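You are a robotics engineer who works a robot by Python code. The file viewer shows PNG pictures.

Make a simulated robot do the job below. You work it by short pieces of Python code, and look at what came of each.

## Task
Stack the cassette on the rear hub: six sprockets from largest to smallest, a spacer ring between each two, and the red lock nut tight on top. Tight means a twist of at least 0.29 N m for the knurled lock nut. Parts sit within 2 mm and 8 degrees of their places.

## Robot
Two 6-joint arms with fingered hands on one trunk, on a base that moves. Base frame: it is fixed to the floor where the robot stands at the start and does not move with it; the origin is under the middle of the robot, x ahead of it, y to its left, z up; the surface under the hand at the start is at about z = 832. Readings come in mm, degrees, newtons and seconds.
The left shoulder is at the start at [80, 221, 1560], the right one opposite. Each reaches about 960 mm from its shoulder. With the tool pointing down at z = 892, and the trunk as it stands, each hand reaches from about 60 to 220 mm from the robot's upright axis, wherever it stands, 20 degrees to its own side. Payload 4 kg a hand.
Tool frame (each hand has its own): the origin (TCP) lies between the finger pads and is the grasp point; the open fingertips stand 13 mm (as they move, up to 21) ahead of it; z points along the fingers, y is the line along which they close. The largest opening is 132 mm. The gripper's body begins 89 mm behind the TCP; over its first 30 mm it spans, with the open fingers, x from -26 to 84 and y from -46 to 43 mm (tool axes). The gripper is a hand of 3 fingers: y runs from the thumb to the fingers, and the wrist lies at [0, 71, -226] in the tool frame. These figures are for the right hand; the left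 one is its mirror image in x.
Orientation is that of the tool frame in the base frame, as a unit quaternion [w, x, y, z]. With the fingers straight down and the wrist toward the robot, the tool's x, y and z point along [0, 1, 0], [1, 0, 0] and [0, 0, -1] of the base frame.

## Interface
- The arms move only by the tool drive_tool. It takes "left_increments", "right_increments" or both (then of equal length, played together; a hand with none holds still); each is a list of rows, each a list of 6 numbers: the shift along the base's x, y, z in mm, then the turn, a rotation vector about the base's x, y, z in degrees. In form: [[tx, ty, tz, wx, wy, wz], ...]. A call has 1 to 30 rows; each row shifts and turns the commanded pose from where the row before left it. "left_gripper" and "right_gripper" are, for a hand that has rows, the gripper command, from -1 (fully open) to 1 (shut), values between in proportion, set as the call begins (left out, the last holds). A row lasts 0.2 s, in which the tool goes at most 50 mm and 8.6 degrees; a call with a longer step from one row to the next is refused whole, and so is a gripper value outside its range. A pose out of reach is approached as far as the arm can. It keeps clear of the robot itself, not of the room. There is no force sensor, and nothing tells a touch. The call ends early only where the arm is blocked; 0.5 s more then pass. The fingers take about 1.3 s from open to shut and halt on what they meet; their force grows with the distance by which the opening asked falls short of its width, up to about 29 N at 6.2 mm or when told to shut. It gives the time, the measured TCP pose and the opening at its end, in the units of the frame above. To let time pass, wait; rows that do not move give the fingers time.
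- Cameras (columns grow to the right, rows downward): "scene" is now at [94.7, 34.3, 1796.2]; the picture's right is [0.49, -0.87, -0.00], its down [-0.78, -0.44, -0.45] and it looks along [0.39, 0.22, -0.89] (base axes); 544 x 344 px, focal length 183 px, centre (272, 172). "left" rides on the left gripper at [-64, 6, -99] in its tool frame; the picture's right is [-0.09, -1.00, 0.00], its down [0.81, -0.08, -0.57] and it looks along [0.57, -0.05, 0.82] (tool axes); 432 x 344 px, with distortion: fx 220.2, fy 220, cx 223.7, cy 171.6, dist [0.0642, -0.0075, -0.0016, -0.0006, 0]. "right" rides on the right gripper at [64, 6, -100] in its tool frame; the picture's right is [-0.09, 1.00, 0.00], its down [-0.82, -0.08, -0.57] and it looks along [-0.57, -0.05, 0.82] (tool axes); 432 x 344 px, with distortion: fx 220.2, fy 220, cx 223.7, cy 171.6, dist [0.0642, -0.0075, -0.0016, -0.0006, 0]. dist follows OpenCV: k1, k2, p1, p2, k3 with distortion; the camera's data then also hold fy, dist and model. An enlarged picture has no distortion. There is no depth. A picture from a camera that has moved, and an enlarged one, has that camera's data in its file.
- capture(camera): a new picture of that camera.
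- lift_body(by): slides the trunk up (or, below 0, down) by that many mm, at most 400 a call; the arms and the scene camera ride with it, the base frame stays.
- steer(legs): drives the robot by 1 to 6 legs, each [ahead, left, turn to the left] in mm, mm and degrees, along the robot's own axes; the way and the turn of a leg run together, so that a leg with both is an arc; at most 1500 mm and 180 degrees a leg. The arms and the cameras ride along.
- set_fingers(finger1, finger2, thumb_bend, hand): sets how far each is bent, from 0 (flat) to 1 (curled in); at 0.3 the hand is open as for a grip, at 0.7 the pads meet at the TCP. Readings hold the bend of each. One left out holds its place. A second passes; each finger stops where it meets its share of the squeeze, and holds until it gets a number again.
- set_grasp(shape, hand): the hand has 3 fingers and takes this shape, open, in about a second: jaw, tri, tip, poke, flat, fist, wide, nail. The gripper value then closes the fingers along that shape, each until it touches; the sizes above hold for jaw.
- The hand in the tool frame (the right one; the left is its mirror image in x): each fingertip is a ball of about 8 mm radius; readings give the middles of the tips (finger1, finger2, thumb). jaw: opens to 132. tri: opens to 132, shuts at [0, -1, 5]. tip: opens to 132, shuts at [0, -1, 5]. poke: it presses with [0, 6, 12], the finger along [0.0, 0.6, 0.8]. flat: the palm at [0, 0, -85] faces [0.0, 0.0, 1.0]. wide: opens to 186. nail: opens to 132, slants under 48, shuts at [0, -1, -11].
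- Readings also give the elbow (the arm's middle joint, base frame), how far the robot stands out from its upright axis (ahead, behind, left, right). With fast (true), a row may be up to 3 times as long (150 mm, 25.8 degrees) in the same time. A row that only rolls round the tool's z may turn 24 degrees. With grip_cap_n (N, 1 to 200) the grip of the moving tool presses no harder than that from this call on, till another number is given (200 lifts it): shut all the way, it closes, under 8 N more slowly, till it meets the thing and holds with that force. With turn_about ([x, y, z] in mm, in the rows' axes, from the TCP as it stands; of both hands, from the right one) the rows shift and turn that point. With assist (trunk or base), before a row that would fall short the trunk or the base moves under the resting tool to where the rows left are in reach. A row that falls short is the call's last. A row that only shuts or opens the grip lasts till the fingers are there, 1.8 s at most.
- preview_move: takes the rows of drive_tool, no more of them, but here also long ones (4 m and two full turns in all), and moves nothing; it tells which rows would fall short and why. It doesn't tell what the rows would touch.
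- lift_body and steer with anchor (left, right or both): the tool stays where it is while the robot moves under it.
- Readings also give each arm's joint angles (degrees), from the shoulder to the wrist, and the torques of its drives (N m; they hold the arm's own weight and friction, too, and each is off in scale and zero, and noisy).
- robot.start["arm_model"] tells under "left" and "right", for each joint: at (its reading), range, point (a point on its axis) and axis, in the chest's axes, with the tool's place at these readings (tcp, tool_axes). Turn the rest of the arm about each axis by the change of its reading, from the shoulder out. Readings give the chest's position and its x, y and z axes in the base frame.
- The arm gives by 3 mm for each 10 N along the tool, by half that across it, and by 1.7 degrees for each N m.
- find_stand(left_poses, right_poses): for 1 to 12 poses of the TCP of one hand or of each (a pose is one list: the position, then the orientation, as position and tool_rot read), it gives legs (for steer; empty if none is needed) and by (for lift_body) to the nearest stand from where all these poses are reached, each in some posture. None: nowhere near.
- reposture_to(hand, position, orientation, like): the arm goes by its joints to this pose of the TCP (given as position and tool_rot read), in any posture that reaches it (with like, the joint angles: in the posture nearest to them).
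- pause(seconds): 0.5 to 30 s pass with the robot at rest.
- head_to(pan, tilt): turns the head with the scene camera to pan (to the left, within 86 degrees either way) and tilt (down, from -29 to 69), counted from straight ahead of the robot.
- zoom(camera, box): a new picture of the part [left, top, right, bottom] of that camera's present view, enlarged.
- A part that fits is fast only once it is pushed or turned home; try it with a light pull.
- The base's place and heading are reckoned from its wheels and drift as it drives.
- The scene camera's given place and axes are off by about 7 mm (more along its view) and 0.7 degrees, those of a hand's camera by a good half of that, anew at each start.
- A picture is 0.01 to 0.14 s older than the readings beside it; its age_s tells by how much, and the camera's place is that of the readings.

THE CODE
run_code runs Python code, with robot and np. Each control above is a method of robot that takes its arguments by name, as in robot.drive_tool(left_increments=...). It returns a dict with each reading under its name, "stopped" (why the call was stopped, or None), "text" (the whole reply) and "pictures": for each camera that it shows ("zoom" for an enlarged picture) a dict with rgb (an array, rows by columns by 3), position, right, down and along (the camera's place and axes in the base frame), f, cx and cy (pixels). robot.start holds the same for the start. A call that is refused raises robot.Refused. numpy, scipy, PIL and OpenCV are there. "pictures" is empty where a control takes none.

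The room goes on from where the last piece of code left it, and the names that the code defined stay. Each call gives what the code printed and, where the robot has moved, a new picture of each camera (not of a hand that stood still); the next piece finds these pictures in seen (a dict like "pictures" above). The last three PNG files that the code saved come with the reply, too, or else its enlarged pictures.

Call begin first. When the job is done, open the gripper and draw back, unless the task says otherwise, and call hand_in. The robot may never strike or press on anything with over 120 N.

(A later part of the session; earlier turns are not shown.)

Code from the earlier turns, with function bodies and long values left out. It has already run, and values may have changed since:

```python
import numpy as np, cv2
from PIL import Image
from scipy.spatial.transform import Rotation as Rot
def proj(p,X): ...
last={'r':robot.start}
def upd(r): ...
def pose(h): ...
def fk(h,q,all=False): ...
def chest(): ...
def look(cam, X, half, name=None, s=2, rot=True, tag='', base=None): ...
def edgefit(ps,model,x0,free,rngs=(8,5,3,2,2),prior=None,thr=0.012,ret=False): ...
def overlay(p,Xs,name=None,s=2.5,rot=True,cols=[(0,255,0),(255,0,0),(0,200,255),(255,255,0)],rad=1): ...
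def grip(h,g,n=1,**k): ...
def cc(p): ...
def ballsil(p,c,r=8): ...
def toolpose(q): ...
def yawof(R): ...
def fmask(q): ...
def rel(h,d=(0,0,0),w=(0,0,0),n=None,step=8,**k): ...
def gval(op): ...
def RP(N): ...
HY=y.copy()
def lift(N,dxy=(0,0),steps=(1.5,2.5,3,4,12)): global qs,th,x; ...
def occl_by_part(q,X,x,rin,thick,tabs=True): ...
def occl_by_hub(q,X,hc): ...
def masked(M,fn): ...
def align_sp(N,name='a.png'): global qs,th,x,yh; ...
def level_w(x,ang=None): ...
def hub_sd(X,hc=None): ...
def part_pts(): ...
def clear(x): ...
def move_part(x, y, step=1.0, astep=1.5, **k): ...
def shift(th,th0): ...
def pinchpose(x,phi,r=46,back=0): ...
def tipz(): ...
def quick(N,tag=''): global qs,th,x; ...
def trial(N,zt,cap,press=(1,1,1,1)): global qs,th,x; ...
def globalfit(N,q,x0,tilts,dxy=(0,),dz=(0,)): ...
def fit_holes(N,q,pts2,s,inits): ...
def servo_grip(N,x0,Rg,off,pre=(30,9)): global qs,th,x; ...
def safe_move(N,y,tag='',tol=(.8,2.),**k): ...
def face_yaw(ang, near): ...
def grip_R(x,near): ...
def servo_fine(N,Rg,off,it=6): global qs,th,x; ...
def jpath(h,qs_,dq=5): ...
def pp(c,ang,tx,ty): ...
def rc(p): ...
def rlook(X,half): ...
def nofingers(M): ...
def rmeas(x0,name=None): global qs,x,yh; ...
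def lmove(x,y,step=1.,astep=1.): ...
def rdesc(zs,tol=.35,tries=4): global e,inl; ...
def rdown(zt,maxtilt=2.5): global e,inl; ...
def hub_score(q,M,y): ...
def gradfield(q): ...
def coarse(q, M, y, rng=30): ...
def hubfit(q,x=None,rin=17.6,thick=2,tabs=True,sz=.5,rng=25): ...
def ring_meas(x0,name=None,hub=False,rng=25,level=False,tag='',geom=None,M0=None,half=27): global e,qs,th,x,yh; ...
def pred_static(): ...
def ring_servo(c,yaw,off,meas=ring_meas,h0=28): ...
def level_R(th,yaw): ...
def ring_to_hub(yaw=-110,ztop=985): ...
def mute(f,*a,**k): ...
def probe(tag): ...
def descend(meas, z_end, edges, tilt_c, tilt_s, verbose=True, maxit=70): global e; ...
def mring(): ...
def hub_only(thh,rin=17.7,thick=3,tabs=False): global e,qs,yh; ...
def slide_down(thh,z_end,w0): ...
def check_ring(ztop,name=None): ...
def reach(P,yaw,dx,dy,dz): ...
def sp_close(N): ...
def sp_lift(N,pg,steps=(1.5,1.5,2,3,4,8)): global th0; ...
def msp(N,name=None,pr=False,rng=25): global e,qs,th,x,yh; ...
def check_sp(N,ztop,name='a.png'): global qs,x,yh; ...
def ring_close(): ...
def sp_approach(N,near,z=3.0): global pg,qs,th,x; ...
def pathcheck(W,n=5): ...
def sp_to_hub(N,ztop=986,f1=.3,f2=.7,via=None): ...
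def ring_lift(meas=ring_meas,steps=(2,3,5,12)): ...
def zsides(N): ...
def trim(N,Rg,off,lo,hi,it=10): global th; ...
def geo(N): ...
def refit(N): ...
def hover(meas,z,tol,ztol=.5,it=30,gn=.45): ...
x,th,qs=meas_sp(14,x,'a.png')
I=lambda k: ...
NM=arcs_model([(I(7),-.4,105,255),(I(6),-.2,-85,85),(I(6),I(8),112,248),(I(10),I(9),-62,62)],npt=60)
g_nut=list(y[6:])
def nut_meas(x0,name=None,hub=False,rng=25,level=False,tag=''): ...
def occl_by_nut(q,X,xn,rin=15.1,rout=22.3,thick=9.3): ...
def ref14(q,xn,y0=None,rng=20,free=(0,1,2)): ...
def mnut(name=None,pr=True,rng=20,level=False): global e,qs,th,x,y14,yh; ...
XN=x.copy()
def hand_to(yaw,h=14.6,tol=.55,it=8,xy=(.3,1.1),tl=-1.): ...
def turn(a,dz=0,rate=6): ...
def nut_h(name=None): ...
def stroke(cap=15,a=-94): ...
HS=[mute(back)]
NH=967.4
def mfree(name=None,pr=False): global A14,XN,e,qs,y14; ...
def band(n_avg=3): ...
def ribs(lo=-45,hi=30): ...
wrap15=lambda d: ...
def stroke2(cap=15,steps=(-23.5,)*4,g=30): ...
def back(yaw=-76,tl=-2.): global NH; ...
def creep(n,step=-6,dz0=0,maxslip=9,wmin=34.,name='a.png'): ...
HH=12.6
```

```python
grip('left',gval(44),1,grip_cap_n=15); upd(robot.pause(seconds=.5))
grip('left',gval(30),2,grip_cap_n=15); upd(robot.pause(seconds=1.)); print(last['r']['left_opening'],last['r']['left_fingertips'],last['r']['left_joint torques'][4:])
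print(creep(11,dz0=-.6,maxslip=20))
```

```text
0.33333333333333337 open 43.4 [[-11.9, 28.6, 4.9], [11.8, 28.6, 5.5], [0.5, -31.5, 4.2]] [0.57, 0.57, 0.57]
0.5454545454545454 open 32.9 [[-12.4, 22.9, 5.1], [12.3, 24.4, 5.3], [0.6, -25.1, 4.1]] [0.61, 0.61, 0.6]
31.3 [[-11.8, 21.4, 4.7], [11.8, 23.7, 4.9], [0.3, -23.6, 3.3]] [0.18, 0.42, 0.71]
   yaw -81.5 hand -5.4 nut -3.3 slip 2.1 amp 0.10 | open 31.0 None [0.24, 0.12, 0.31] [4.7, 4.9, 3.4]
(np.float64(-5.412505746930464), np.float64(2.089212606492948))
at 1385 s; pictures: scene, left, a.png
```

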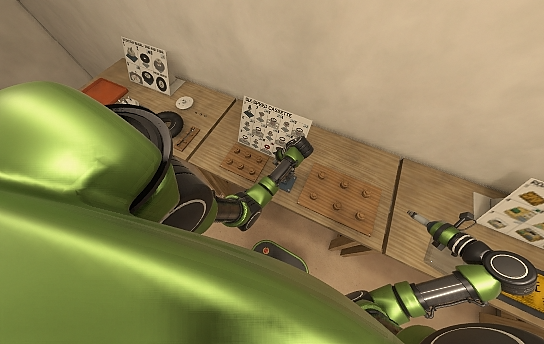

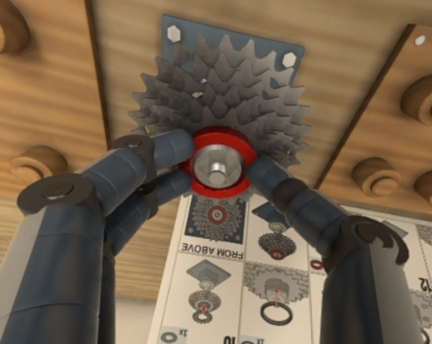

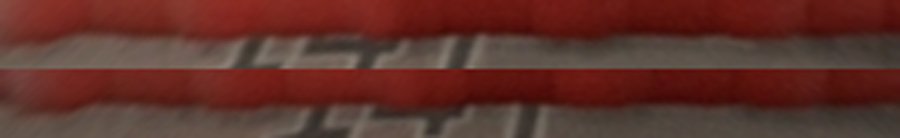

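```python
def seat_grip(press=3.,cap=15,yaw=-76):
    global HH
    HH=12.8; h=back(yaw); rb=ribs(); print('ribs',np.round(rb[:3],2))
    grip('left',gval(43),1,grip_cap_n=cap); upd(robot.pause(seconds=.5))
    rel('left',[0,0,-press],step=.7); mfree(); P,R=toolpose(qs[0]); print('pressed: 14T in tool',(R.T@(y14[:3]-P)).round(2),last['r']['left_opening'],last['r']['left_fingertips'])
    grip('left',gval(31),2,grip_cap_n=cap); upd(robot.pause(seconds=1.))
    mfree('a.png'); P,R=toolpose(qs[0]); print('closed: 14T in tool',(R.T@(y14[:3]-P)).round(2),last['r']['left_opening'],last['r']['left_fingertips'],last['r']['left_joint torques'])
    return h
HS.append(seat_grip())
```

```text
0.21212121212121215 open 51.9 [[-11.7, 33.7, 5.3], [11.8, 34.4, 5.0], [0.5, -36.3, 4.4]] [0.54, 0.54, 0.54]
nut top 964.85 ('n 73 inl 0.45 med 0.91', 'n 106 inl 0.64 med 0.54') 14T in tool [-0.37  0.46 12.88] angle -3.9
ribs [-76.15  -1.05   0.1 ]
0.3484848484848485 open 42.3 [[-11.2, 28.8, 4.7], [12.0, 28.1, 4.5], [-0.1, -30.4, 3.5]] [0.57, 0.57, 0.57]
pressed: 14T in tool [ 0.82  0.64 12.76] 43.5 [[-12.2, 30.0, 4.8], [12.0, 28.1, 4.5], [-0.1, -30.4, 3.5]]
0.5303030303030303 open 33.4 [[-11.6, 24.0, 4.0], [11.7, 23.0, 5.1], [0.3, -22.0, 2.0]] [0.61, 0.61, 0.6]
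closed: 14T in tool [ 0.17  1.9  13.71] 31.9 [[-11.9, 23.8, 5.2], [12.0, 23.6, 4.9], [0.3, -22.8, 3.3]] [-2.05, 6.4, -0.46, 5.77, 1.03, -0.25, 0.26]
at 1396 s; pictures: scene, left, a.png
```

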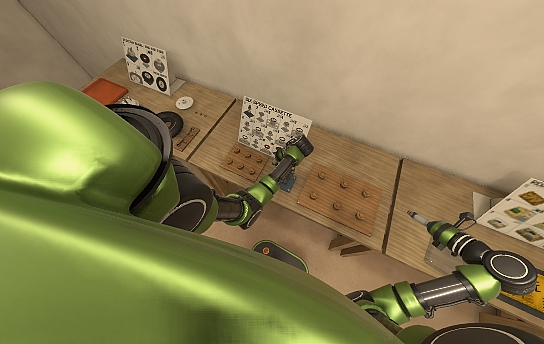

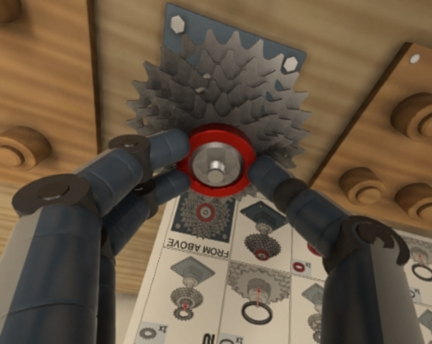

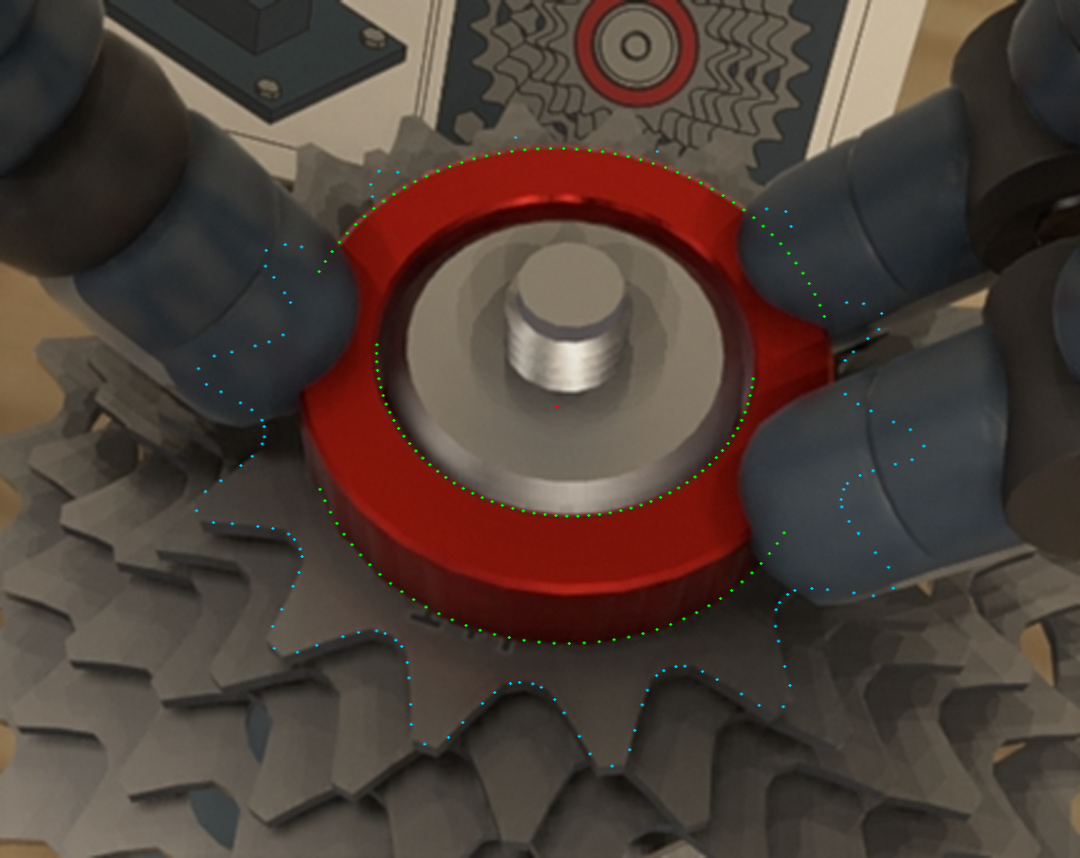

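```python
q=fmask(cc(look('left',np.r_[XN[:2],962],40))); P,R=toolpose(q)
M=masked(NM,lambda p,X:occl_by_hub(p,X,HY[:3]))
y,info=edgefit([q],M,np.r_[XN[:2],NH,0,0,0,g_nut],[0,1,2],(5,3,2,2)); print('nut',y[:3].round(2),info,'in tool',(R.T@(y[:3]-P)).round(2),'TCP',P.round(2))
T=[P+R@np.array(t) for t in last['r']['left_fingertips']]
for t in T: print('tip r %.1f  z over nut top %.1f'%(np.hypot(*(t-y[:3])[:2]),t[2]-y[2]))
overlay(q,[M(y,q,None)[0]],None)
im=cv2.resize(q['rgb'],None,fx=3,fy=3,interpolation=cv2.INTER_CUBIC)
for t in T:
    for u,v in proj(q,ballsil(q,t,8)): cv2.circle(im,(int((u+.5)*3),int((v+.5)*3)),2,(0,255,0),-1)
Image.fromarray(np.ascontiguousarray(im[::-1,::-1])).save('a.png')
print(last['r']['text'])
```

```text
nut [493.71 385.18 964.56] n 119 inl 0.91 med 0.23 in tool [-0.29  2.93  3.72] TCP [493.23 388.18 968.2 ]
tip r 23.9  z over nut top -1.0
tip r 24.1  z over nut top -0.5
tip r 25.7  z over nut top -0.3
t: 1395.5
left_position: [492.8, 387.9, 968.2]
left_tool_rot: [0.013, 0.992, 0.123, 0.004]
left_opening: 31.9
left_shape: jaw
left_bend: [0.6, 0.6, 0.61]
left_fingertips: [[-11.9, 23.8, 5.2], [12.0, 23.6, 4.9], [0.3, -22.8, 3.3]]
left_joint angles: [-10.2, 10.8, 0.0, 83.1, -36.6, -107.6, -73.0]
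left_joint torques: [-2.05, 6.4, -0.46, 5.77, 1.03, -0.25, 0.26]
left_elbow: [170.4, 386.5, 1211.1]
right_position: [450.4, -187.1, 1162.6]
right_tool_rot: [0.0, 0.954, -0.062, 0.292]
right_opening: 92.2
right_shape: jaw
right_bend: [0.42, 0.42, 0.42]
right_fingertips: [[11.8, 53.3, 4.5], [-12.3, 54.4, 5.2], [-0.1, -55.4, 3.9]]
right_joint angles: [40.2, -3.0, 0.0, 125.5, 57.1, -109.5, 71.7]
right_joint torques: [1.07, 6.84, 1.13, 6.17, 0.31, 0.67, 0.28]
right_elbow: [80.2, -50.5, 1195.3]
trunk travel left (down, up): [-825.0, 15.0]
robot x, y, heading: [-15.3, 181.3, 0.1]
stands out: [573.0, 290.0, 303.0, 498.0]
chest position: [-16.1, 181.3, 1571.8]
chest axes: [[1.0, 0.0044, -0.0009], [-0.0044, 1.0, 0.0005], [0.0009, -0.0005, 1.0]]
head pan, tilt: [29.4, 62.9]
at 1397 s; pictures: a.png
```

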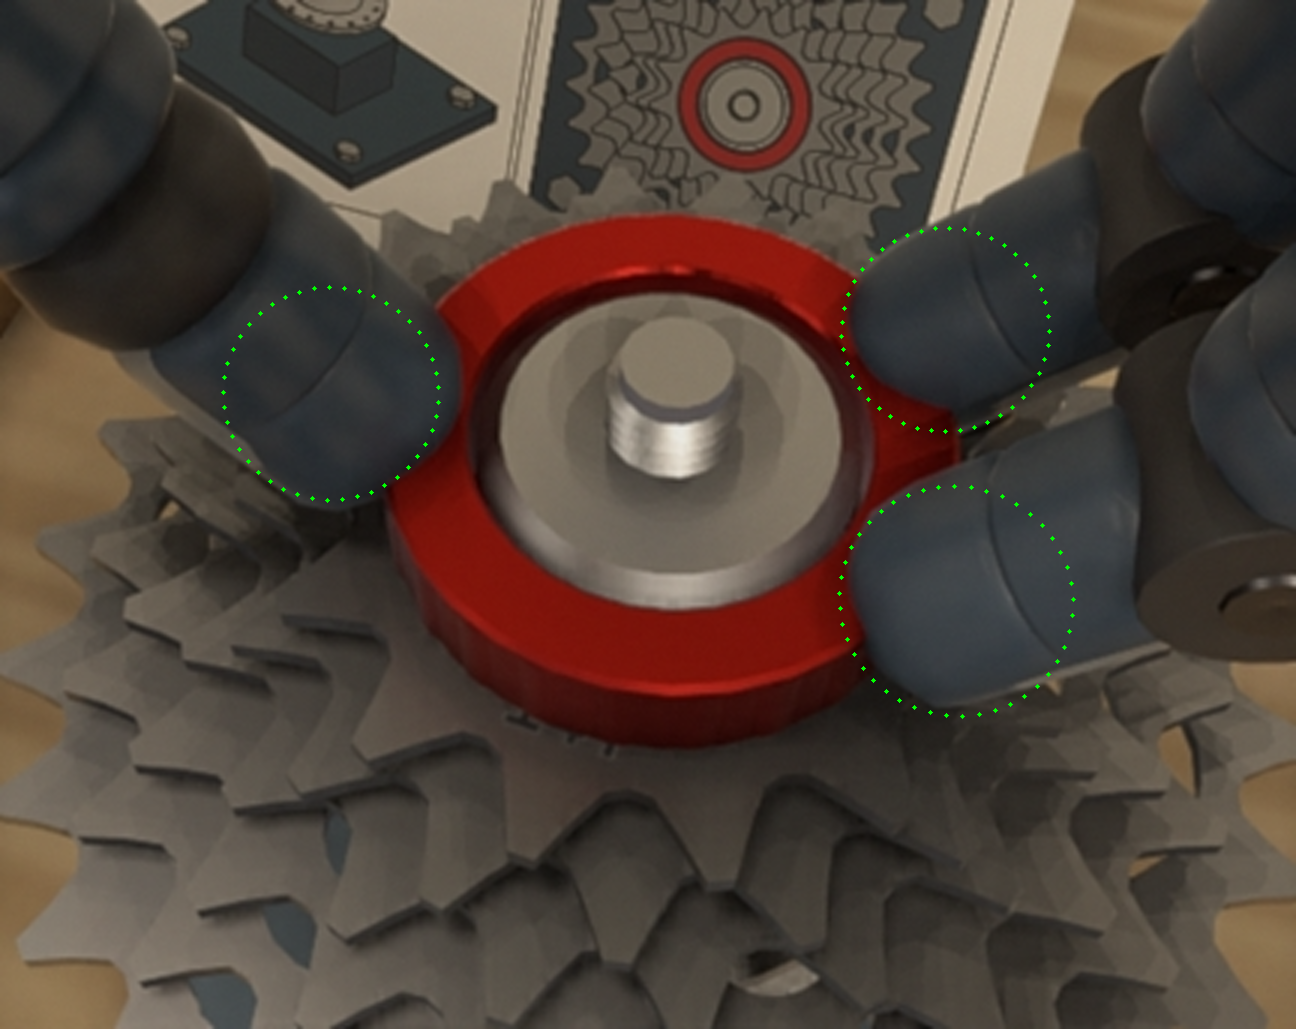

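```python
grip('left',gval(52),1); upd(robot.pause(seconds=.5))
rel('left',[0,0,4],step=1); t=hand_to(-76,13.6,tol=.35,tl=-2.,it=10); print(t.round(2))
def where():
    q=fmask(cc(look('left',np.r_[XN[:2],962],36))); P,R=toolpose(q)
    M=masked(NM,lambda p,X:occl_by_hub(p,X,HY[:3]))
    y=coarse(q,M,np.r_[XN[:2],NH,0,0,0,g_nut],20); y,info=edgefit([q],M,y,[0,1],(5,3)); y,info=edgefit([q],M,y,[0,1,2],(3,2,2))
    T=[P+R@np.array(t)-y[:3] for t in last['r']['left_fingertips']]
    return R.T@(y[:3]-P),[(round(float(np.hypot(*t[:2])),1),round(float(t[2]),1)) for t in T],q
P,R=pose('left'); u=R[:,1]*[1,1,0]; tot=0
for k in range(6):
    d=4 if k==0 else 1.5
    rel('left',u*d,step=1); tot+=d; t,T,q=where()
    print('cmd %.1f nut in tool'%tot,t.round(2),'tips (r, z over top)',T,last['r']['left_fingertips'][2],last['r']['left_joint torques'])
rel('left',-u*tot,step=2)
overlay(q,[],'a.png',2.5);
```

```text
0.21212121212121215 open 53.2 [[-11.5, 35.1, 5.2], [11.8, 34.7, 4.9], [-0.7, -35.6, 4.1]] [0.54, 0.54, 0.54]
[-0.37  0.99 13.65]
cmd 4.0 nut in tool [ 0.63 -3.1   4.  ] tips (r, z over top) [(38.8, -0.2), (39.4, 0.3), (32.5, -1.1)] [-0.7, -35.6, 4.1] [-1.86, 11.36, -1.14, 8.76, -0.17, -0.54, 0.42]
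cmd 5.5 nut in tool [ 0.79 -4.88  3.2 ] tips (r, z over top) [(40.6, -1.0), (41.1, -0.4), (30.7, -1.9)] [-0.7, -35.6, 4.1] [-1.56, 10.97, -1.5, 7.95, -0.09, -0.38, 0.35]
cmd 7.0 nut in tool [ 1.04 -5.82  3.67] tips (r, z over top) [(41.6, -0.4), (41.9, 0.1), (29.8, -1.3)] [-0.1, -35.6, 4.0] [-1.1, 11.18, -0.68, 8.63, -0.13, -0.37, 0.29]
cmd 8.5 nut in tool [ 0.41 -7.09  3.53] tips (r, z over top) [(42.6, -0.6), (43.3, -0.0), (28.5, -1.3)] [-0.1, -35.6, 4.0] [-1.74, 10.64, -0.95, 7.9, 0.0, -0.32, 0.39]
cmd 10.0 nut in tool [ 0.12 -7.8   3.69] tips (r, z over top) [(43.2, -0.4), (44.1, 0.2), (27.8, -1.2)] [-0.1, -35.6, 4.0] [-1.93, 11.37, -0.82, 9.16, -0.17, -0.45, 0.51]
cmd 11.5 nut in tool [-0.02 -9.28  4.19] tips (r, z over top) [(44.6, 0.2), (45.5, 0.7), (27.9, -0.7)] [-0.9, -37.2, 4.0] [-2.57, 11.28, -1.12, 8.36, 0.13, -0.36, 0.35]
at 1410 s; pictures: scene, left, a.png
```

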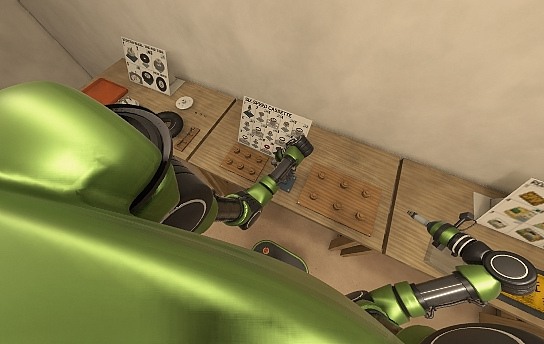

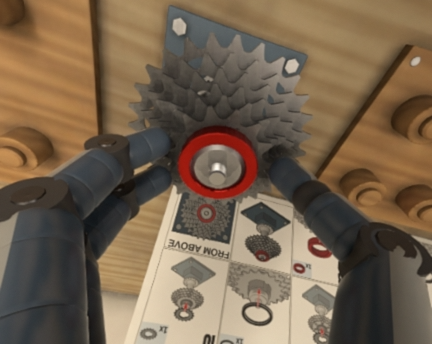

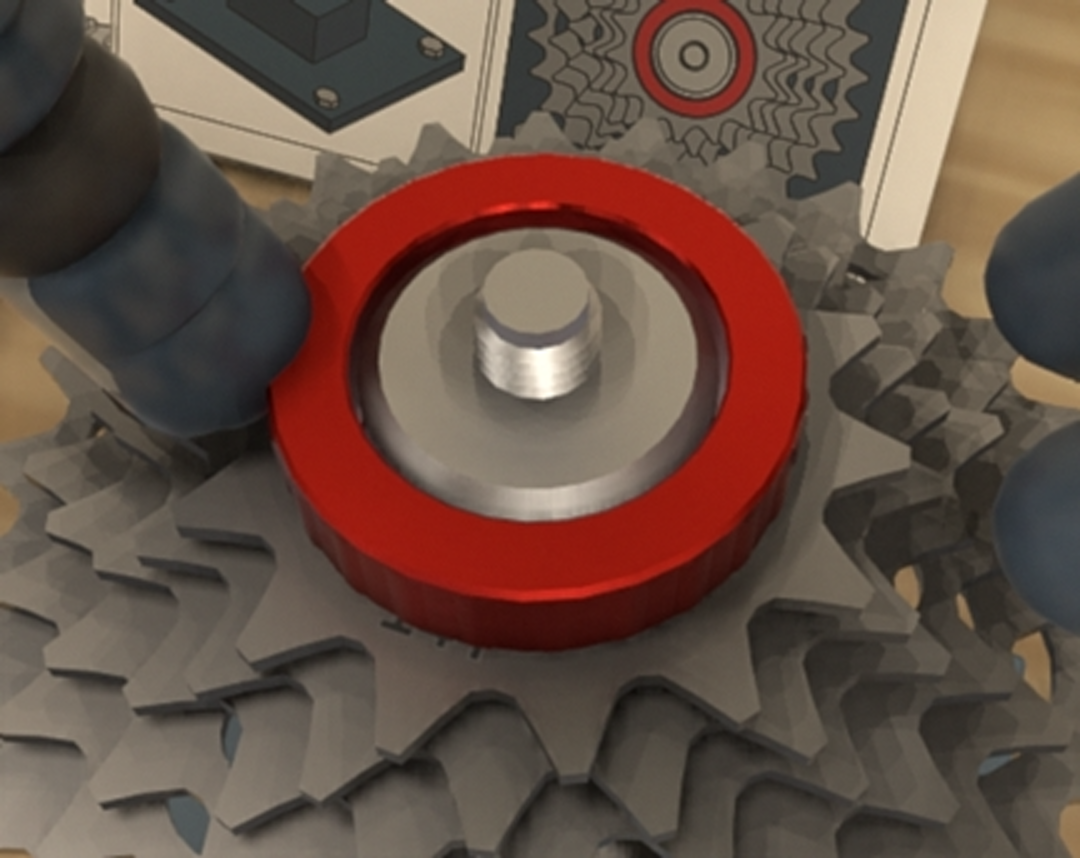

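```python
def jacT(qj):
    cp,cR=chest(); qj=np.array(qj,float); p0,R0_=fk('left',qj); J=np.zeros((7,6))
    for i in range(7):
        q1=qj.copy(); q1[i]+=.01; p1,R1=fk('left',q1); h=np.radians(.01)
        J[i,:3]=cR@(p1-p0)/h/1000; J[i,3:]=cR@Rot.from_matrix(R1@R0_.T).as_rotvec()/h
    return J
J=jacT(last['r']['left_joint angles']); print(J.round(3))
sg=np.array([.6,.6,.5,.6,.1,.1,.08]); C=np.linalg.inv((J/sg[:,None]).T@(J/sg[:,None])); print('sd F,M',np.sqrt(np.diag(C)).round(2))
```

```text
[[ 0.016  0.428  0.001 -0.002 -0.001  1.   ]
 [ 0.593 -0.105  0.426 -0.173 -0.985 -0.002]
 [ 0.     0.     0.    -0.     0.     0.   ]
 [ 0.237 -0.042  0.32  -0.173 -0.985 -0.002]
 [-0.035 -0.223 -0.058 -0.982  0.172 -0.075]
 [ 0.219 -0.014 -0.017 -0.096 -0.801 -0.592]
 [ 0.088  0.022  0.001  0.146 -0.599  0.787]]
sd F,M [2.73 1.41 1.85 0.38 0.65 0.19]
at 1410 s; pictures: none, as the robot has not moved
```

```python
rel('left',[0,0,3],step=1); BL=[]
for rep in range(2):
    for k in range(12):
        r=turn(-6,0,3); BL.append(np.r_[yawof(pose('left')[1]),r['left_joint torques']])
    turn(-76-yawof(pose('left')[1]),0,8)
BL=np.array(BL); print(BL[:12].round(2)); PB=[np.polyfit(BL[:,0],BL[:,1+i],2) for i in range(7)]
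print('resid',[round(float(np.std(BL[:,1+i]-np.polyval(PB[i],BL[:,0]))),2) for i in range(7)])
def wrench(r):
    yw=yawof(pose('left')[1]); d=np.array(r['left_joint torques'])-[np.polyval(p,yw) for p in PB]; J=jacT(r['left_joint angles'])
    sg=np.array([.6,.6,9,.6,.1,.1,.08]); A=np.vstack([J/sg[:,None],np.eye(6)[3:5]/.15]); return np.linalg.lstsq(A,np.r_[d/sg,0,0],rcond=None)[0]
t=hand_to(-76,13.5,tol=.35,tl=-2.,it=12); print(t.round(2),np.round(ribs()[:3],2))
grip('left',gval(44),1,grip_cap_n=20); upd(robot.pause(seconds=.5))
grip('left',gval(35),2,grip_cap_n=20); upd(robot.pause(seconds=1.)); t,T,q=where(); print(last['r']['left_opening'],t.round(2),T,wrench(last['r']).round(2))
overlay(q,[],'a.png',2.5);
```

```text
[[ -81.73   -1.35   10.12   -1.66    9.01   -0.32   -0.32    0.32]
 [ -87.93   -0.74    9.47   -0.76    9.47   -0.33   -0.24    0.35]
 [ -93.78   -0.73   10.01   -1.26    8.97   -0.3    -0.22    0.27]
 [ -99.63   -0.41    9.13   -1.8     9.33   -0.27   -0.16    0.51]
 [-105.64   -1.04    9.03   -1.2     8.98   -0.18   -0.11    0.34]
 [-111.56   -0.8     8.04   -0.46    9.57   -0.28    0.      0.24]
 [-117.77   -0.82    8.5    -1.29    9.9    -0.21    0.02    0.35]
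 [-123.72   -0.99    8.14   -1.31    9.45   -0.1    -0.02    0.28]
 [-129.62   -1.63    7.89   -1.4     9.78   -0.06    0.03    0.34]
 [-135.89   -0.96    7.88   -0.7    10.21   -0.08    0.06    0.3 ]
 [-141.69   -0.94    7.1    -1.44    9.71   -0.11    0.18    0.41]
 [-147.89   -0.31    6.89   -0.94    9.9    -0.04    0.31    0.33]]
resid [0.3, 0.35, 0.36, 0.36, 0.04, 0.05, 0.07]
[-0.17  1.39 13.19] [-76.35  -3.45   0.07]
0.33333333333333337 open 44.5 [[-11.8, 30.2, 4.8], [12.6, 29.5, 5.3], [0.6, -30.6, 3.4]] [0.57, 0.57, 0.57]
0.4696969696969697 open 37.9 [[-11.8, 25.9, 5.1], [12.6, 26.7, 4.7], [0.6, -25.9, 2.9]] [0.59, 0.59, 0.59]
36.5 [-0.8   1.65  3.31] [(26.7, -0.9), (28.4, -0.5), (28.3, -2.2)] [ 0.06 -1.64  0.46  0.    0.02  0.04]
at 1441 s; pictures: scene, left, a.png
```

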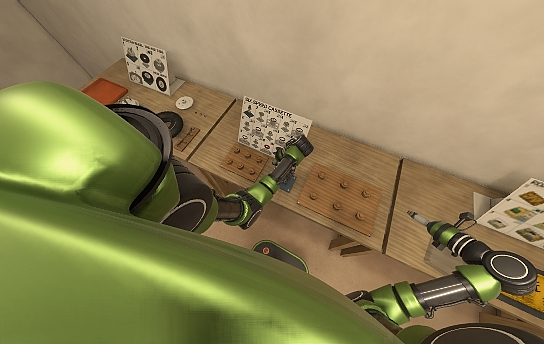

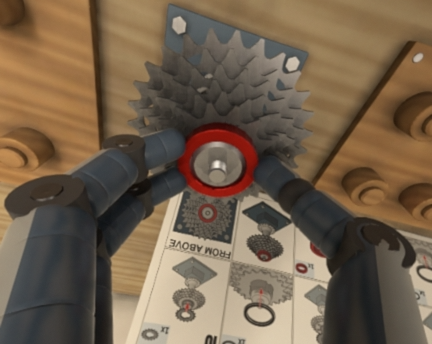

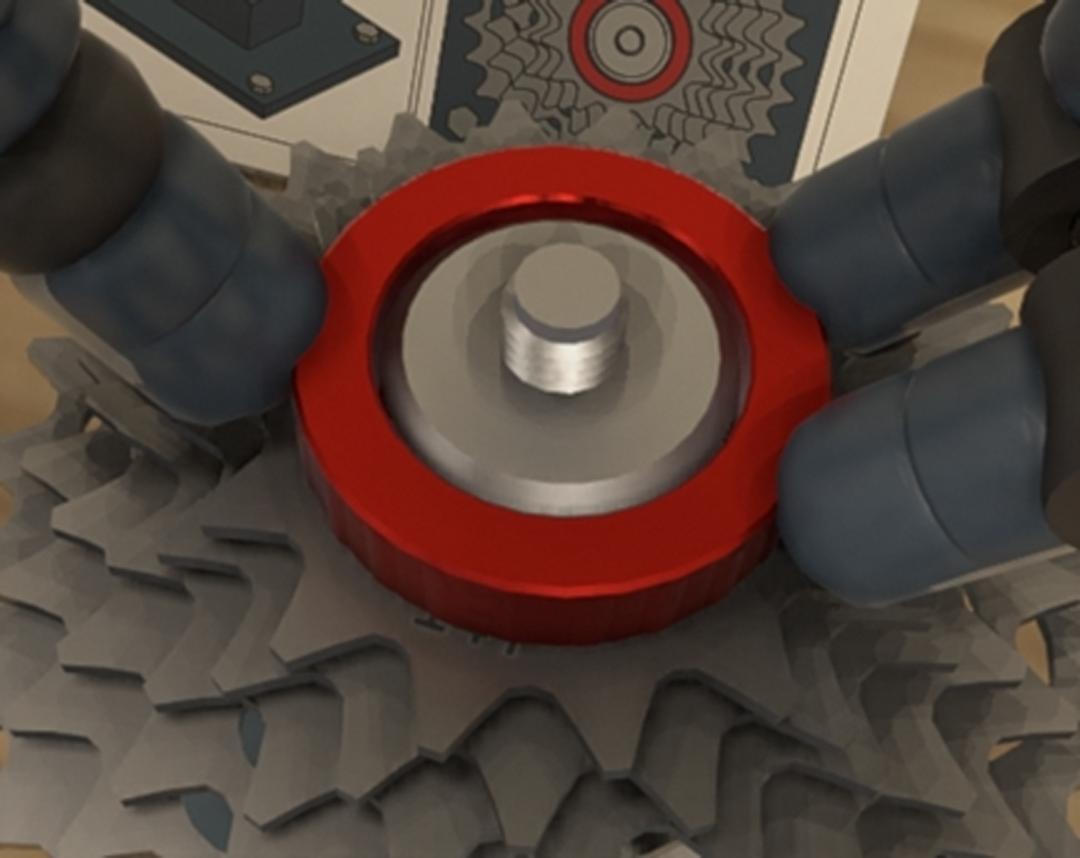

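```python
def creep(n,step=-6,maxslip=14,wmin=32.5,name='a.png',maxM=1.3,ymin=-148):
    y0,p0,a0,im=ribs(); ims=[im]; S=0; T=0
    for k in range(n):
        r=turn(step,0,3); y1,p1,a1,im=ribs(); ims.append(im); W=wrench(r)
        d=(p1-p0+4.5)%15-4.5; S+=d; T+=y1-y0
        print('   yaw %.1f hand %.1f nut %.1f slip %.1f amp %.2f | open %.1f | F %s Mz %.2f'%(y1,T,T+S,S,a1,r['left_opening'],W[:3].round(1),W[5]),r['stopped'] or '')
        y0,p0=y1,p1
        if r['stopped'] or S>maxslip or r['left_opening']<wmin or abs(W[5])>maxM or y1<ymin-step: break
    Image.fromarray(cv2.resize(np.clip(np.vstack(ims)*1.8,0,255).astype(np.uint8),None,fx=3,fy=3,interpolation=cv2.INTER_CUBIC)).save(name)
    return T,S
print(creep(12))
```

```text
yaw -81.4 hand -5.1 nut -0.9 slip 4.2 amp 0.08 | open 37.2 | F [-2.1 -2.3  0.2] Mz -0.28 
   yaw -87.5 hand -11.1 nut -0.7 slip 10.4 amp 0.08 | open 37.4 | F [-0.  -1.3  1.4] Mz -0.13 
   yaw -93.7 hand -17.3 nut -0.6 slip 16.7 amp 0.07 | open 37.4 | F [-2.1 -0.7  0.9] Mz -0.18 
(np.float64(-17.329318811979945), np.float64(16.74072687278401))
at 1444 s; pictures: scene, left, a.png
```

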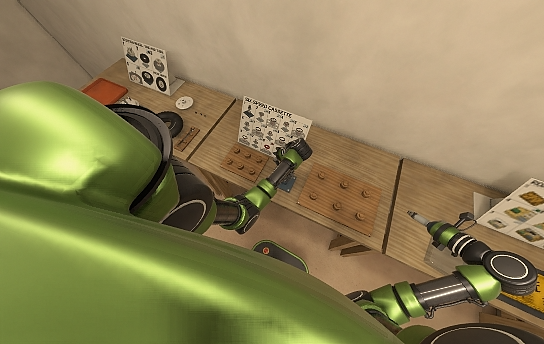

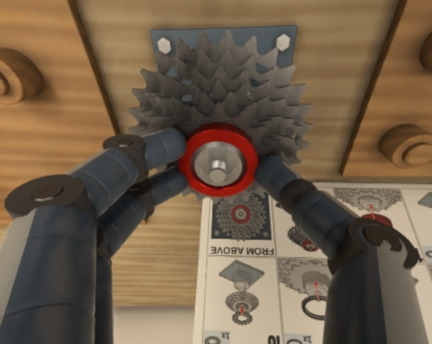

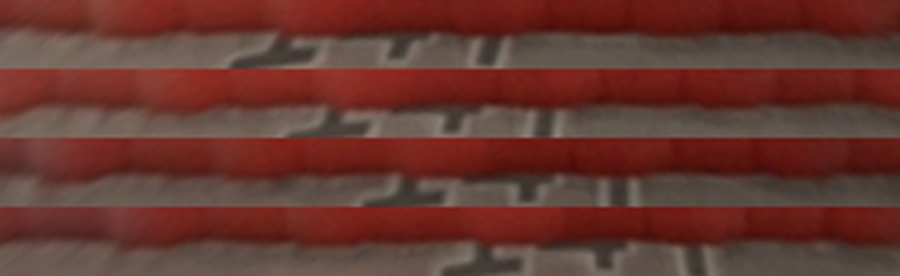

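```python
grip('left',gval(31.5),2,grip_cap_n=29); upd(robot.pause(seconds=.8)); t,T,q=where(); print(last['r']['left_opening'],t.round(2),T,wrench(last['r']).round(2))
print(creep(8,maxslip=22,wmin=29.5))
t,T,q=where(); print(last['r']['left_opening'],t.round(2),T); overlay(q,[],'b.png',2.5);
```

```text
0.5227272727272727 open 37.1 [[-12.0, 25.9, 4.4], [11.5, 25.7, 4.8], [-0.6, -26.3, 3.2]] [0.59, 0.6, 0.59]
36.9 [-0.55  1.64  3.64] [(26.8, 0.0), (26.9, -0.5), (27.9, -0.4)] [-1.48 -0.88  0.78 -0.04  0.05 -0.07]
   yaw -99.6 hand -6.0 nut -3.3 slip 2.7 amp 0.10 | open 36.8 | F [-5.1  0.5  1.4] Mz -0.33 
   yaw -105.3 hand -11.7 nut -8.4 slip 3.3 amp 0.11 | open 36.8 | F [-5.2  1.   2.5] Mz -0.40 
   yaw -111.3 hand -17.6 nut -13.6 slip 4.1 amp 0.09 | open 37.2 | F [-3.6  1.6  2.7] Mz -0.53 
   yaw -117.7 hand -24.1 nut -17.3 slip 6.8 amp 0.10 | open 32.2 | F [-0.1  2.  -6.2] Mz -0.14 
   yaw -124.0 hand -30.3 nut -17.4 slip 12.9 amp 0.10 | open 30.5 | F [ 3.4  0.9 -9.6] Mz -0.10 
   yaw -129.5 hand -35.9 nut -18.2 slip 17.7 amp 0.12 | open 30.1 | F [ 3.1 -1.4 -9.2] Mz -0.13 
   yaw -135.9 hand -42.3 nut -16.9 slip 25.4 amp 0.09 | open 30.5 | F [  3.   -1.  -12.6] Mz -0.07 
(np.float64(-42.28718234707166), np.float64(25.388490337960903))
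30.5 [1.38 1.02 9.85] [(26.7, 5.1), (24.2, 5.6), (20.7, 5.9)]
at 1453 s; pictures: scene, left, a.png, b.png
```

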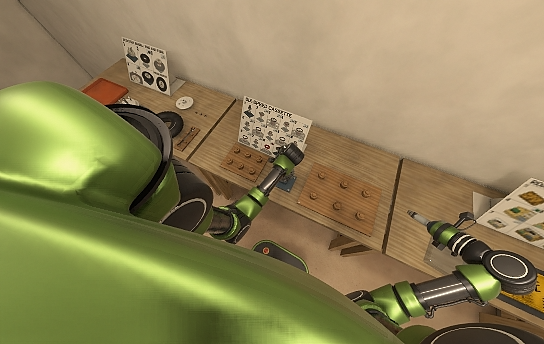

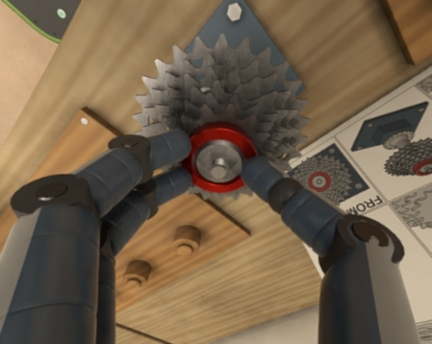

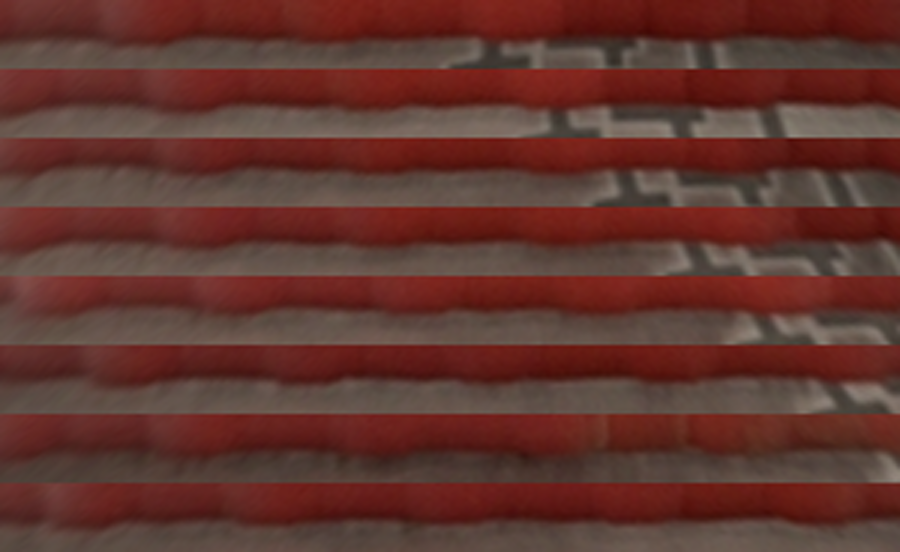

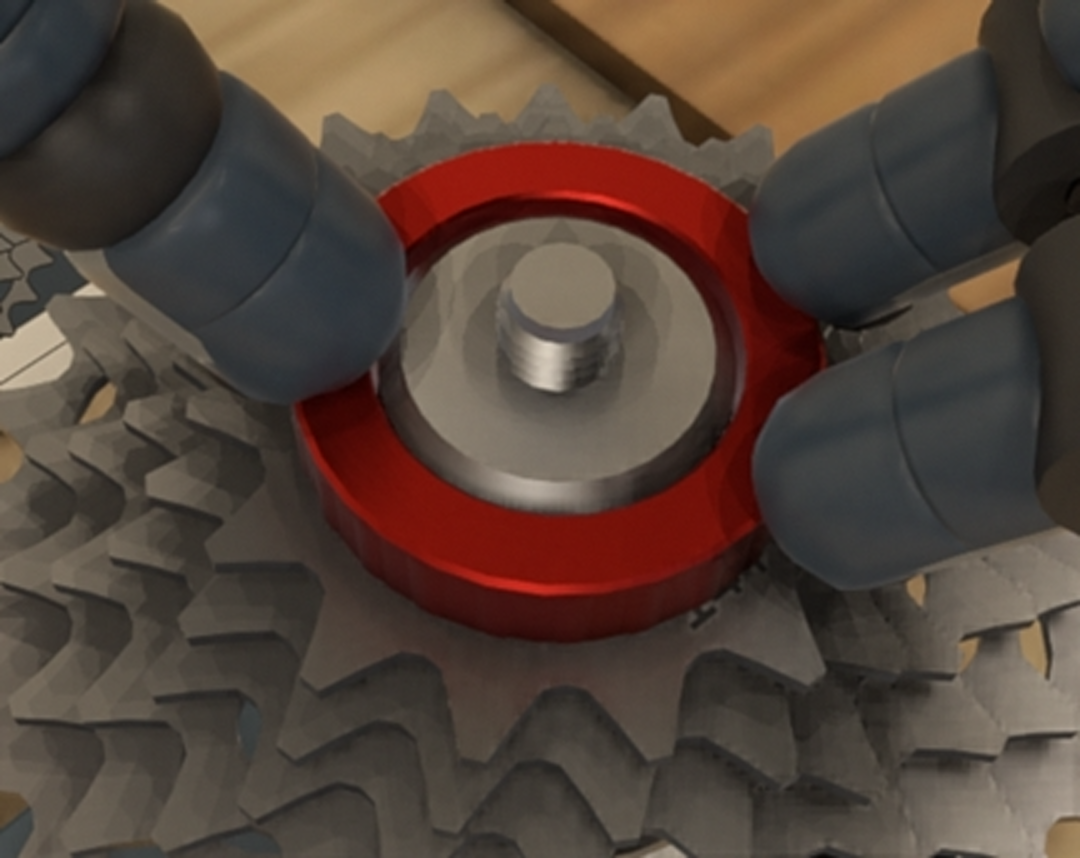

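```python
HH=13.1; HS.append(back()); r0=ribs()[:3]; print(np.round(r0,2))
grip('left',gval(44),1,grip_cap_n=20); upd(robot.pause(seconds=.5))
grip('left',gval(35),2,grip_cap_n=20); upd(robot.pause(seconds=.8))
grip('left',gval(31.5),2,grip_cap_n=29); upd(robot.pause(seconds=.8)); t,T,q=where(); print(last['r']['left_opening'],t.round(2),T,wrench(last['r']).round(2))
if last['r']['left_opening']>35: print(creep(8,step=-3,maxslip=12,wmin=35,maxM=.62))
t,T,q=where(); print(last['r']['left_opening'],t.round(2),T); overlay(q,[],'b.png',2.5);
```

```text
0.21212121212121215 open 51.9 [[-12.6, 33.8, 5.3], [12.1, 33.8, 5.9], [0.0, -36.1, 3.9]] [0.54, 0.54, 0.54]
nut top 964.72 ('n 77 inl 0.45 med 0.93', 'n 102 inl 0.59 med 0.54') 14T in tool [-0.03  0.8  13.34] angle -4.2
[-75.77  -6.69   0.08]
0.33333333333333337 open 44.1 [[-11.6, 29.5, 4.6], [11.6, 28.7, 5.2], [0.7, -30.7, 4.3]] [0.57, 0.57, 0.57]
0.4696969696969697 open 33.1 [[-12.2, 23.6, 4.7], [12.1, 23.2, 5.1], [0.4, -24.5, 4.4]] [0.61, 0.61, 0.6]
0.5227272727272727 open 32.3 [[-11.8, 24.0, 4.6], [12.0, 23.5, 5.2], [-0.5, -24.2, 3.9]] [0.6, 0.61, 0.6]
31.1 [-0.62  1.22  4.97] [(25.4, 1.1), (25.6, 0.5), (25.4, 0.2)] [-1.91 -2.28 -5.23 -0.01 -0.02  0.16]
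31.1 [-0.63  1.35  4.63] [(25.2, 0.8), (25.5, 0.2), (25.6, -0.1)]
at 1465 s; pictures: scene, left, b.png
```

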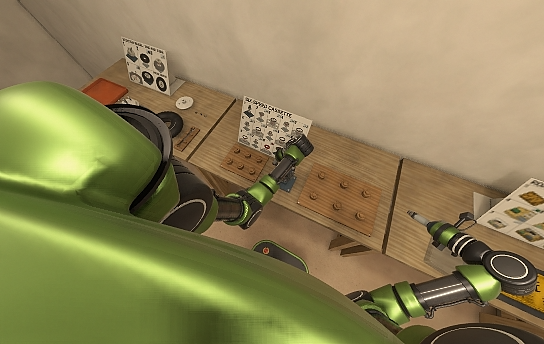

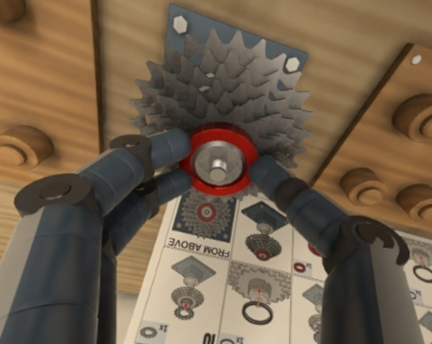

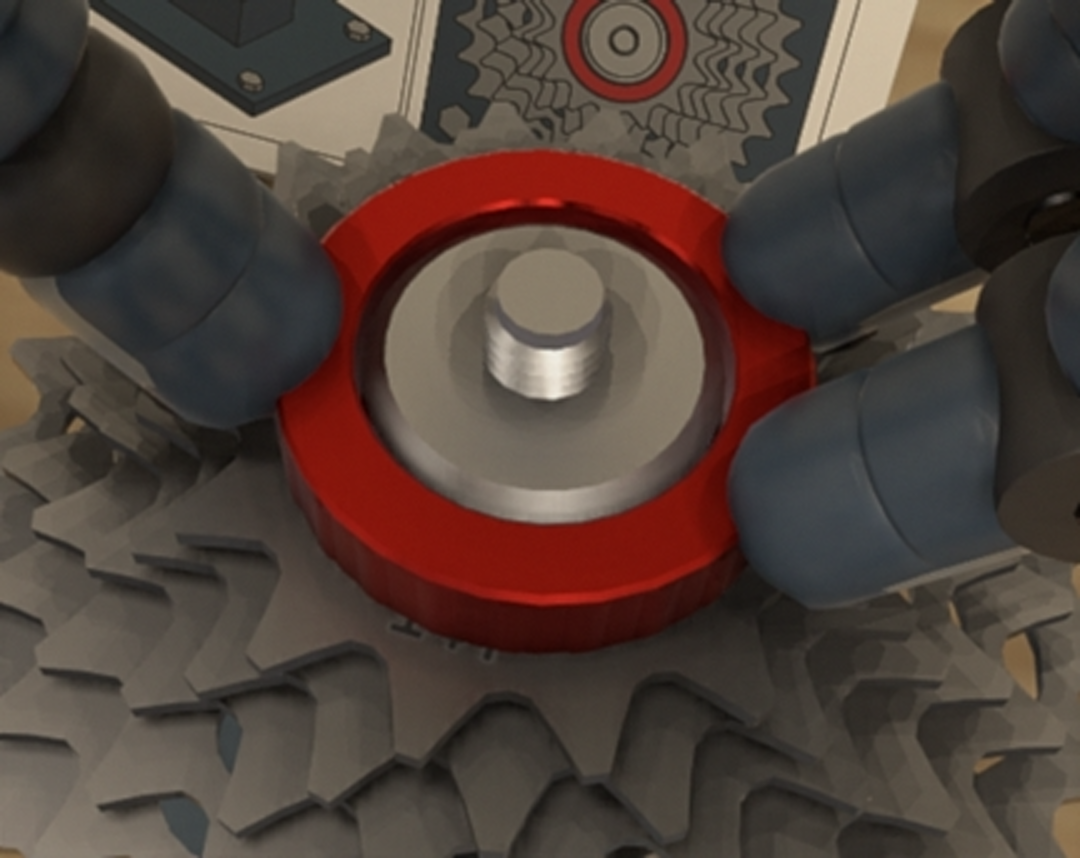

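```python
def try_grip(h,tl):
    global HH
    grip('left',gval(50),1); upd(robot.pause(seconds=.5)); rel('left',[0,0,1],step=1)
    t=hand_to(-76,h,tol=.3,tl=tl,it=12); print('14T in tool',t.round(2))
    grip('left',gval(44),1,grip_cap_n=6); upd(robot.pause(seconds=.5))
    grip('left',gval(33),2,grip_cap_n=6); upd(robot.pause(seconds=1.)); t,T,q=where(); print(last['r']['left_opening'],t.round(2),T,wrench(last['r']).round(2))
    if last['r']['left_opening']<35.5: return False
    grip('left',gval(30),2,grip_cap_n=29); upd(robot.pause(seconds=.8)); t,T,q=where(); print(last['r']['left_opening'],t.round(2),T,wrench(last['r']).round(2))
    return last['r']['left_opening']>35
for h,tl in [(12.7,-1.4),(12.3,-1.4),(12.9,-1.8)]:
    ok=try_grip(h,tl)
    if ok: break
print(ok)
if ok: print(creep(8,step=-3,maxslip=12,wmin=35,maxM=.65))
t,T,q=where(); print(last['r']['left_opening'],t.round(2),T); overlay(q,[],'b.png',2.5);
```

```text
0.24242424242424243 open 50.5 [[-12.2, 33.3, 6.1], [11.6, 33.1, 5.8], [0.3, -34.8, 4.3]] [0.55, 0.55, 0.55]
14T in tool [-0.53  0.95 12.8 ]
0.33333333333333337 open 42.8 [[-12.6, 28.9, 5.1], [12.5, 29.0, 5.9], [0.0, -30.8, 4.4]] [0.57, 0.57, 0.57]
0.5 open 32.6 [[-11.4, 24.0, 5.2], [11.4, 23.8, 5.1], [-0.7, -23.8, 4.5]] [0.6, 0.61, 0.6]
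32.4 [-0.88  1.57  4.39] [(25.5, -0.3), (26.1, 0.4), (26.6, -0.4)] [-1.84 -0.75 -3.18 -0.02 -0.    0.14]
0.24242424242424243 open 50.5 [[-12.1, 31.9, 4.7], [12.5, 33.5, 4.7], [-0.1, -34.0, 3.8]] [0.55, 0.55, 0.55]
14T in tool [ 0.25  1.34 12.33]
0.33333333333333337 open 41.3 [[-11.5, 29.3, 5.9], [12.8, 29.2, 4.9], [0.6, -29.1, 4.1]] [0.58, 0.58, 0.58]
0.5 open 40.1 [[-11.9, 26.4, 4.7], [11.9, 26.7, 4.5], [0.2, -27.0, 3.2]] [0.58, 0.58, 0.58]
40.1 [-0.2   2.02  3.02] [(27.1, -1.0), (27.5, -0.9), (29.0, -0.9)] [-0.73  1.72 -0.46 -0.03  0.02  0.11]
0.5454545454545454 open 39.1 [[-11.8, 25.1, 4.1], [12.0, 26.6, 4.0], [0.5, -25.9, 3.6]] [0.59, 0.6, 0.58]
39.0 [-0.35  2.1   2.85] [(25.7, -0.6), (27.5, -0.6), (28.0, -1.4)] [-1.21  0.29  2.21 -0.05  0.01 -0.02]
True
   yaw -78.1 hand -2.0 nut -0.9 slip 1.1 amp 0.09 | open 39.1 | F [ 0.4  0.1 -1.1] Mz -0.30 
   yaw -80.9 hand -4.8 nut -1.7 slip 3.1 amp 0.09 | open 39.4 | F [ 1.3  1.2 -1.7] Mz -0.57 
   yaw -83.8 hand -7.8 nut -1.4 slip 6.4 amp 0.09 | open 39.4 | F [ 0.5  0.7 -2.1] Mz -0.46 
   yaw -87.6 hand -11.5 nut -2.3 slip 9.2 amp 0.10 | open 38.1 | F [-4.4 -1.6  0.1] Mz -0.20 
   yaw -90.2 hand -14.2 nut -3.3 slip 10.9 amp 0.09 | open 38.5 | F [-6.3 -1.5  0.3] Mz -0.21 
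   yaw -93.2 hand -17.2 nut -5.7 slip 11.4 amp 0.08 | open 38.5 | F [-7.2 -1.1 -2.7] Mz -0.32 
   yaw -96.2 hand -20.2 nut -8.5 slip 11.7 amp 0.09 | open 38.5 | F [-7.4  1.   0.3] Mz -0.34 
   yaw -99.4 hand -23.4 nut -12.4 slip 11.0 amp 0.10 | open 38.5 | F [-7.8  0.7  1.9] Mz -0.18 
(np.float64(-23.36225051953795), np.float64(11.008037162961402))
38.5 [-2.26  1.98  3.52] [(27.5, -1.3), (26.0, -0.1), (27.3, 1.1)]
at 1488 s; pictures: scene, left, a.png, b.png
```

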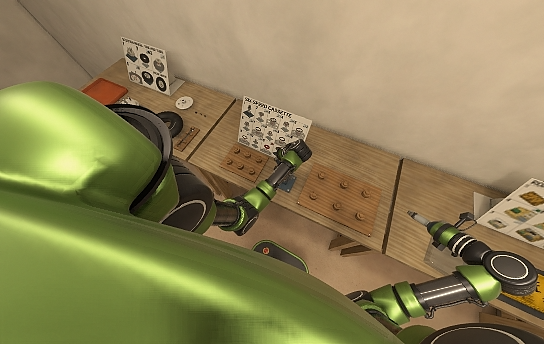

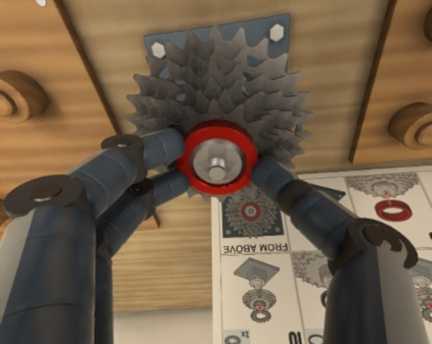

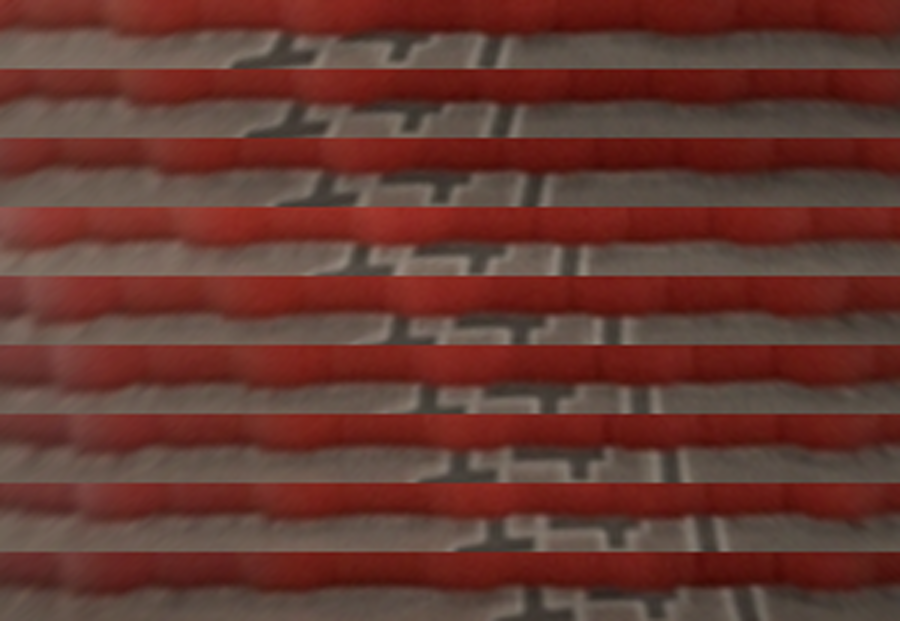

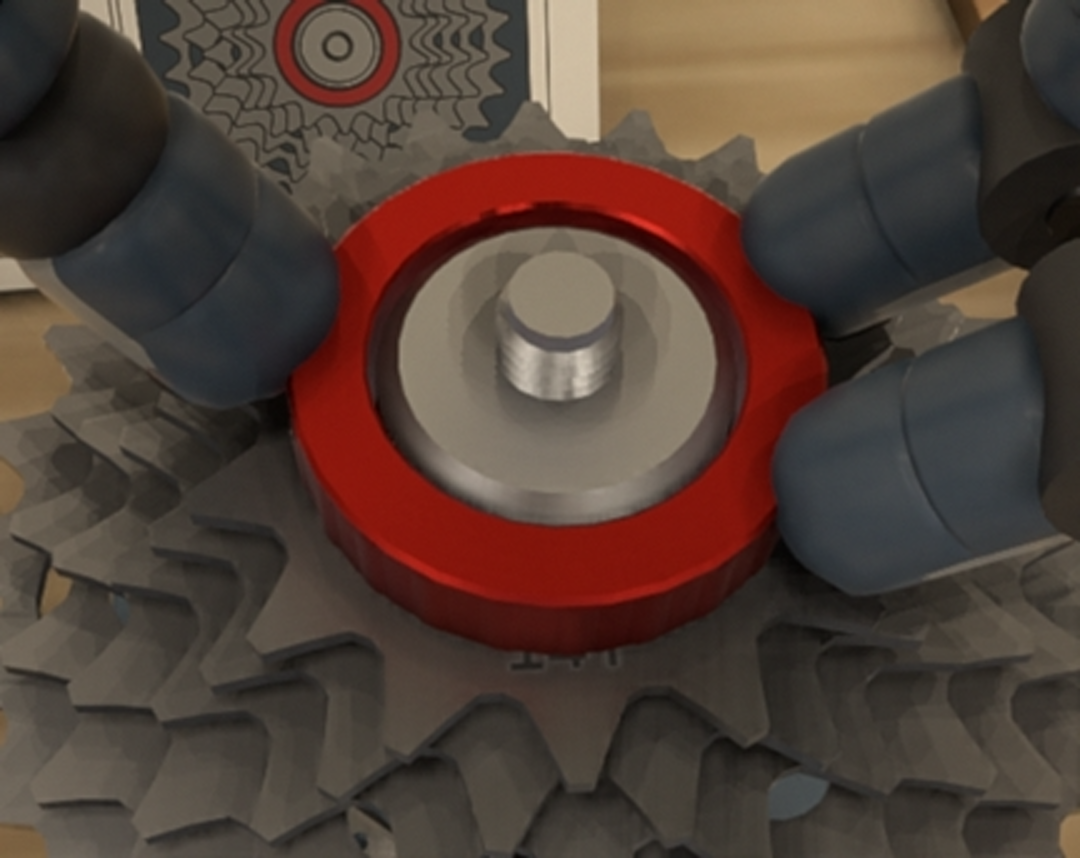

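```python
rel('left',[0,0,-1.],step=.5); t,T,q=where(); print(last['r']['left_opening'],t.round(2),T,wrench(last['r']).round(2))
print(creep(12,step=-4,maxslip=12,wmin=34.5,maxM=.95))
t,T,q=where(); print(last['r']['left_opening'],t.round(2),T); overlay(q,[],'b.png',2.5);
```

```text
36.0 [-1.97  1.87  3.9 ] [(25.1, 0.8), (25.5, 0.6), (23.7, 1.4)] [-6.25 -2.01 -1.06  0.04 -0.01 -0.04]
   yaw -103.7 hand -4.0 nut -3.2 slip 0.7 amp 0.11 | open 32.7 | F [ -0.7  -1.4 -14.4] Mz -0.13 
(np.float64(-3.9576987625390814), np.float64(0.7475507640898904))
32.7 [-1.96  2.05  8.17] [(24.2, 3.4), (24.1, 3.7), (21.8, 6.9)]
at 1490 s; pictures: scene, left, a.png, b.png
```

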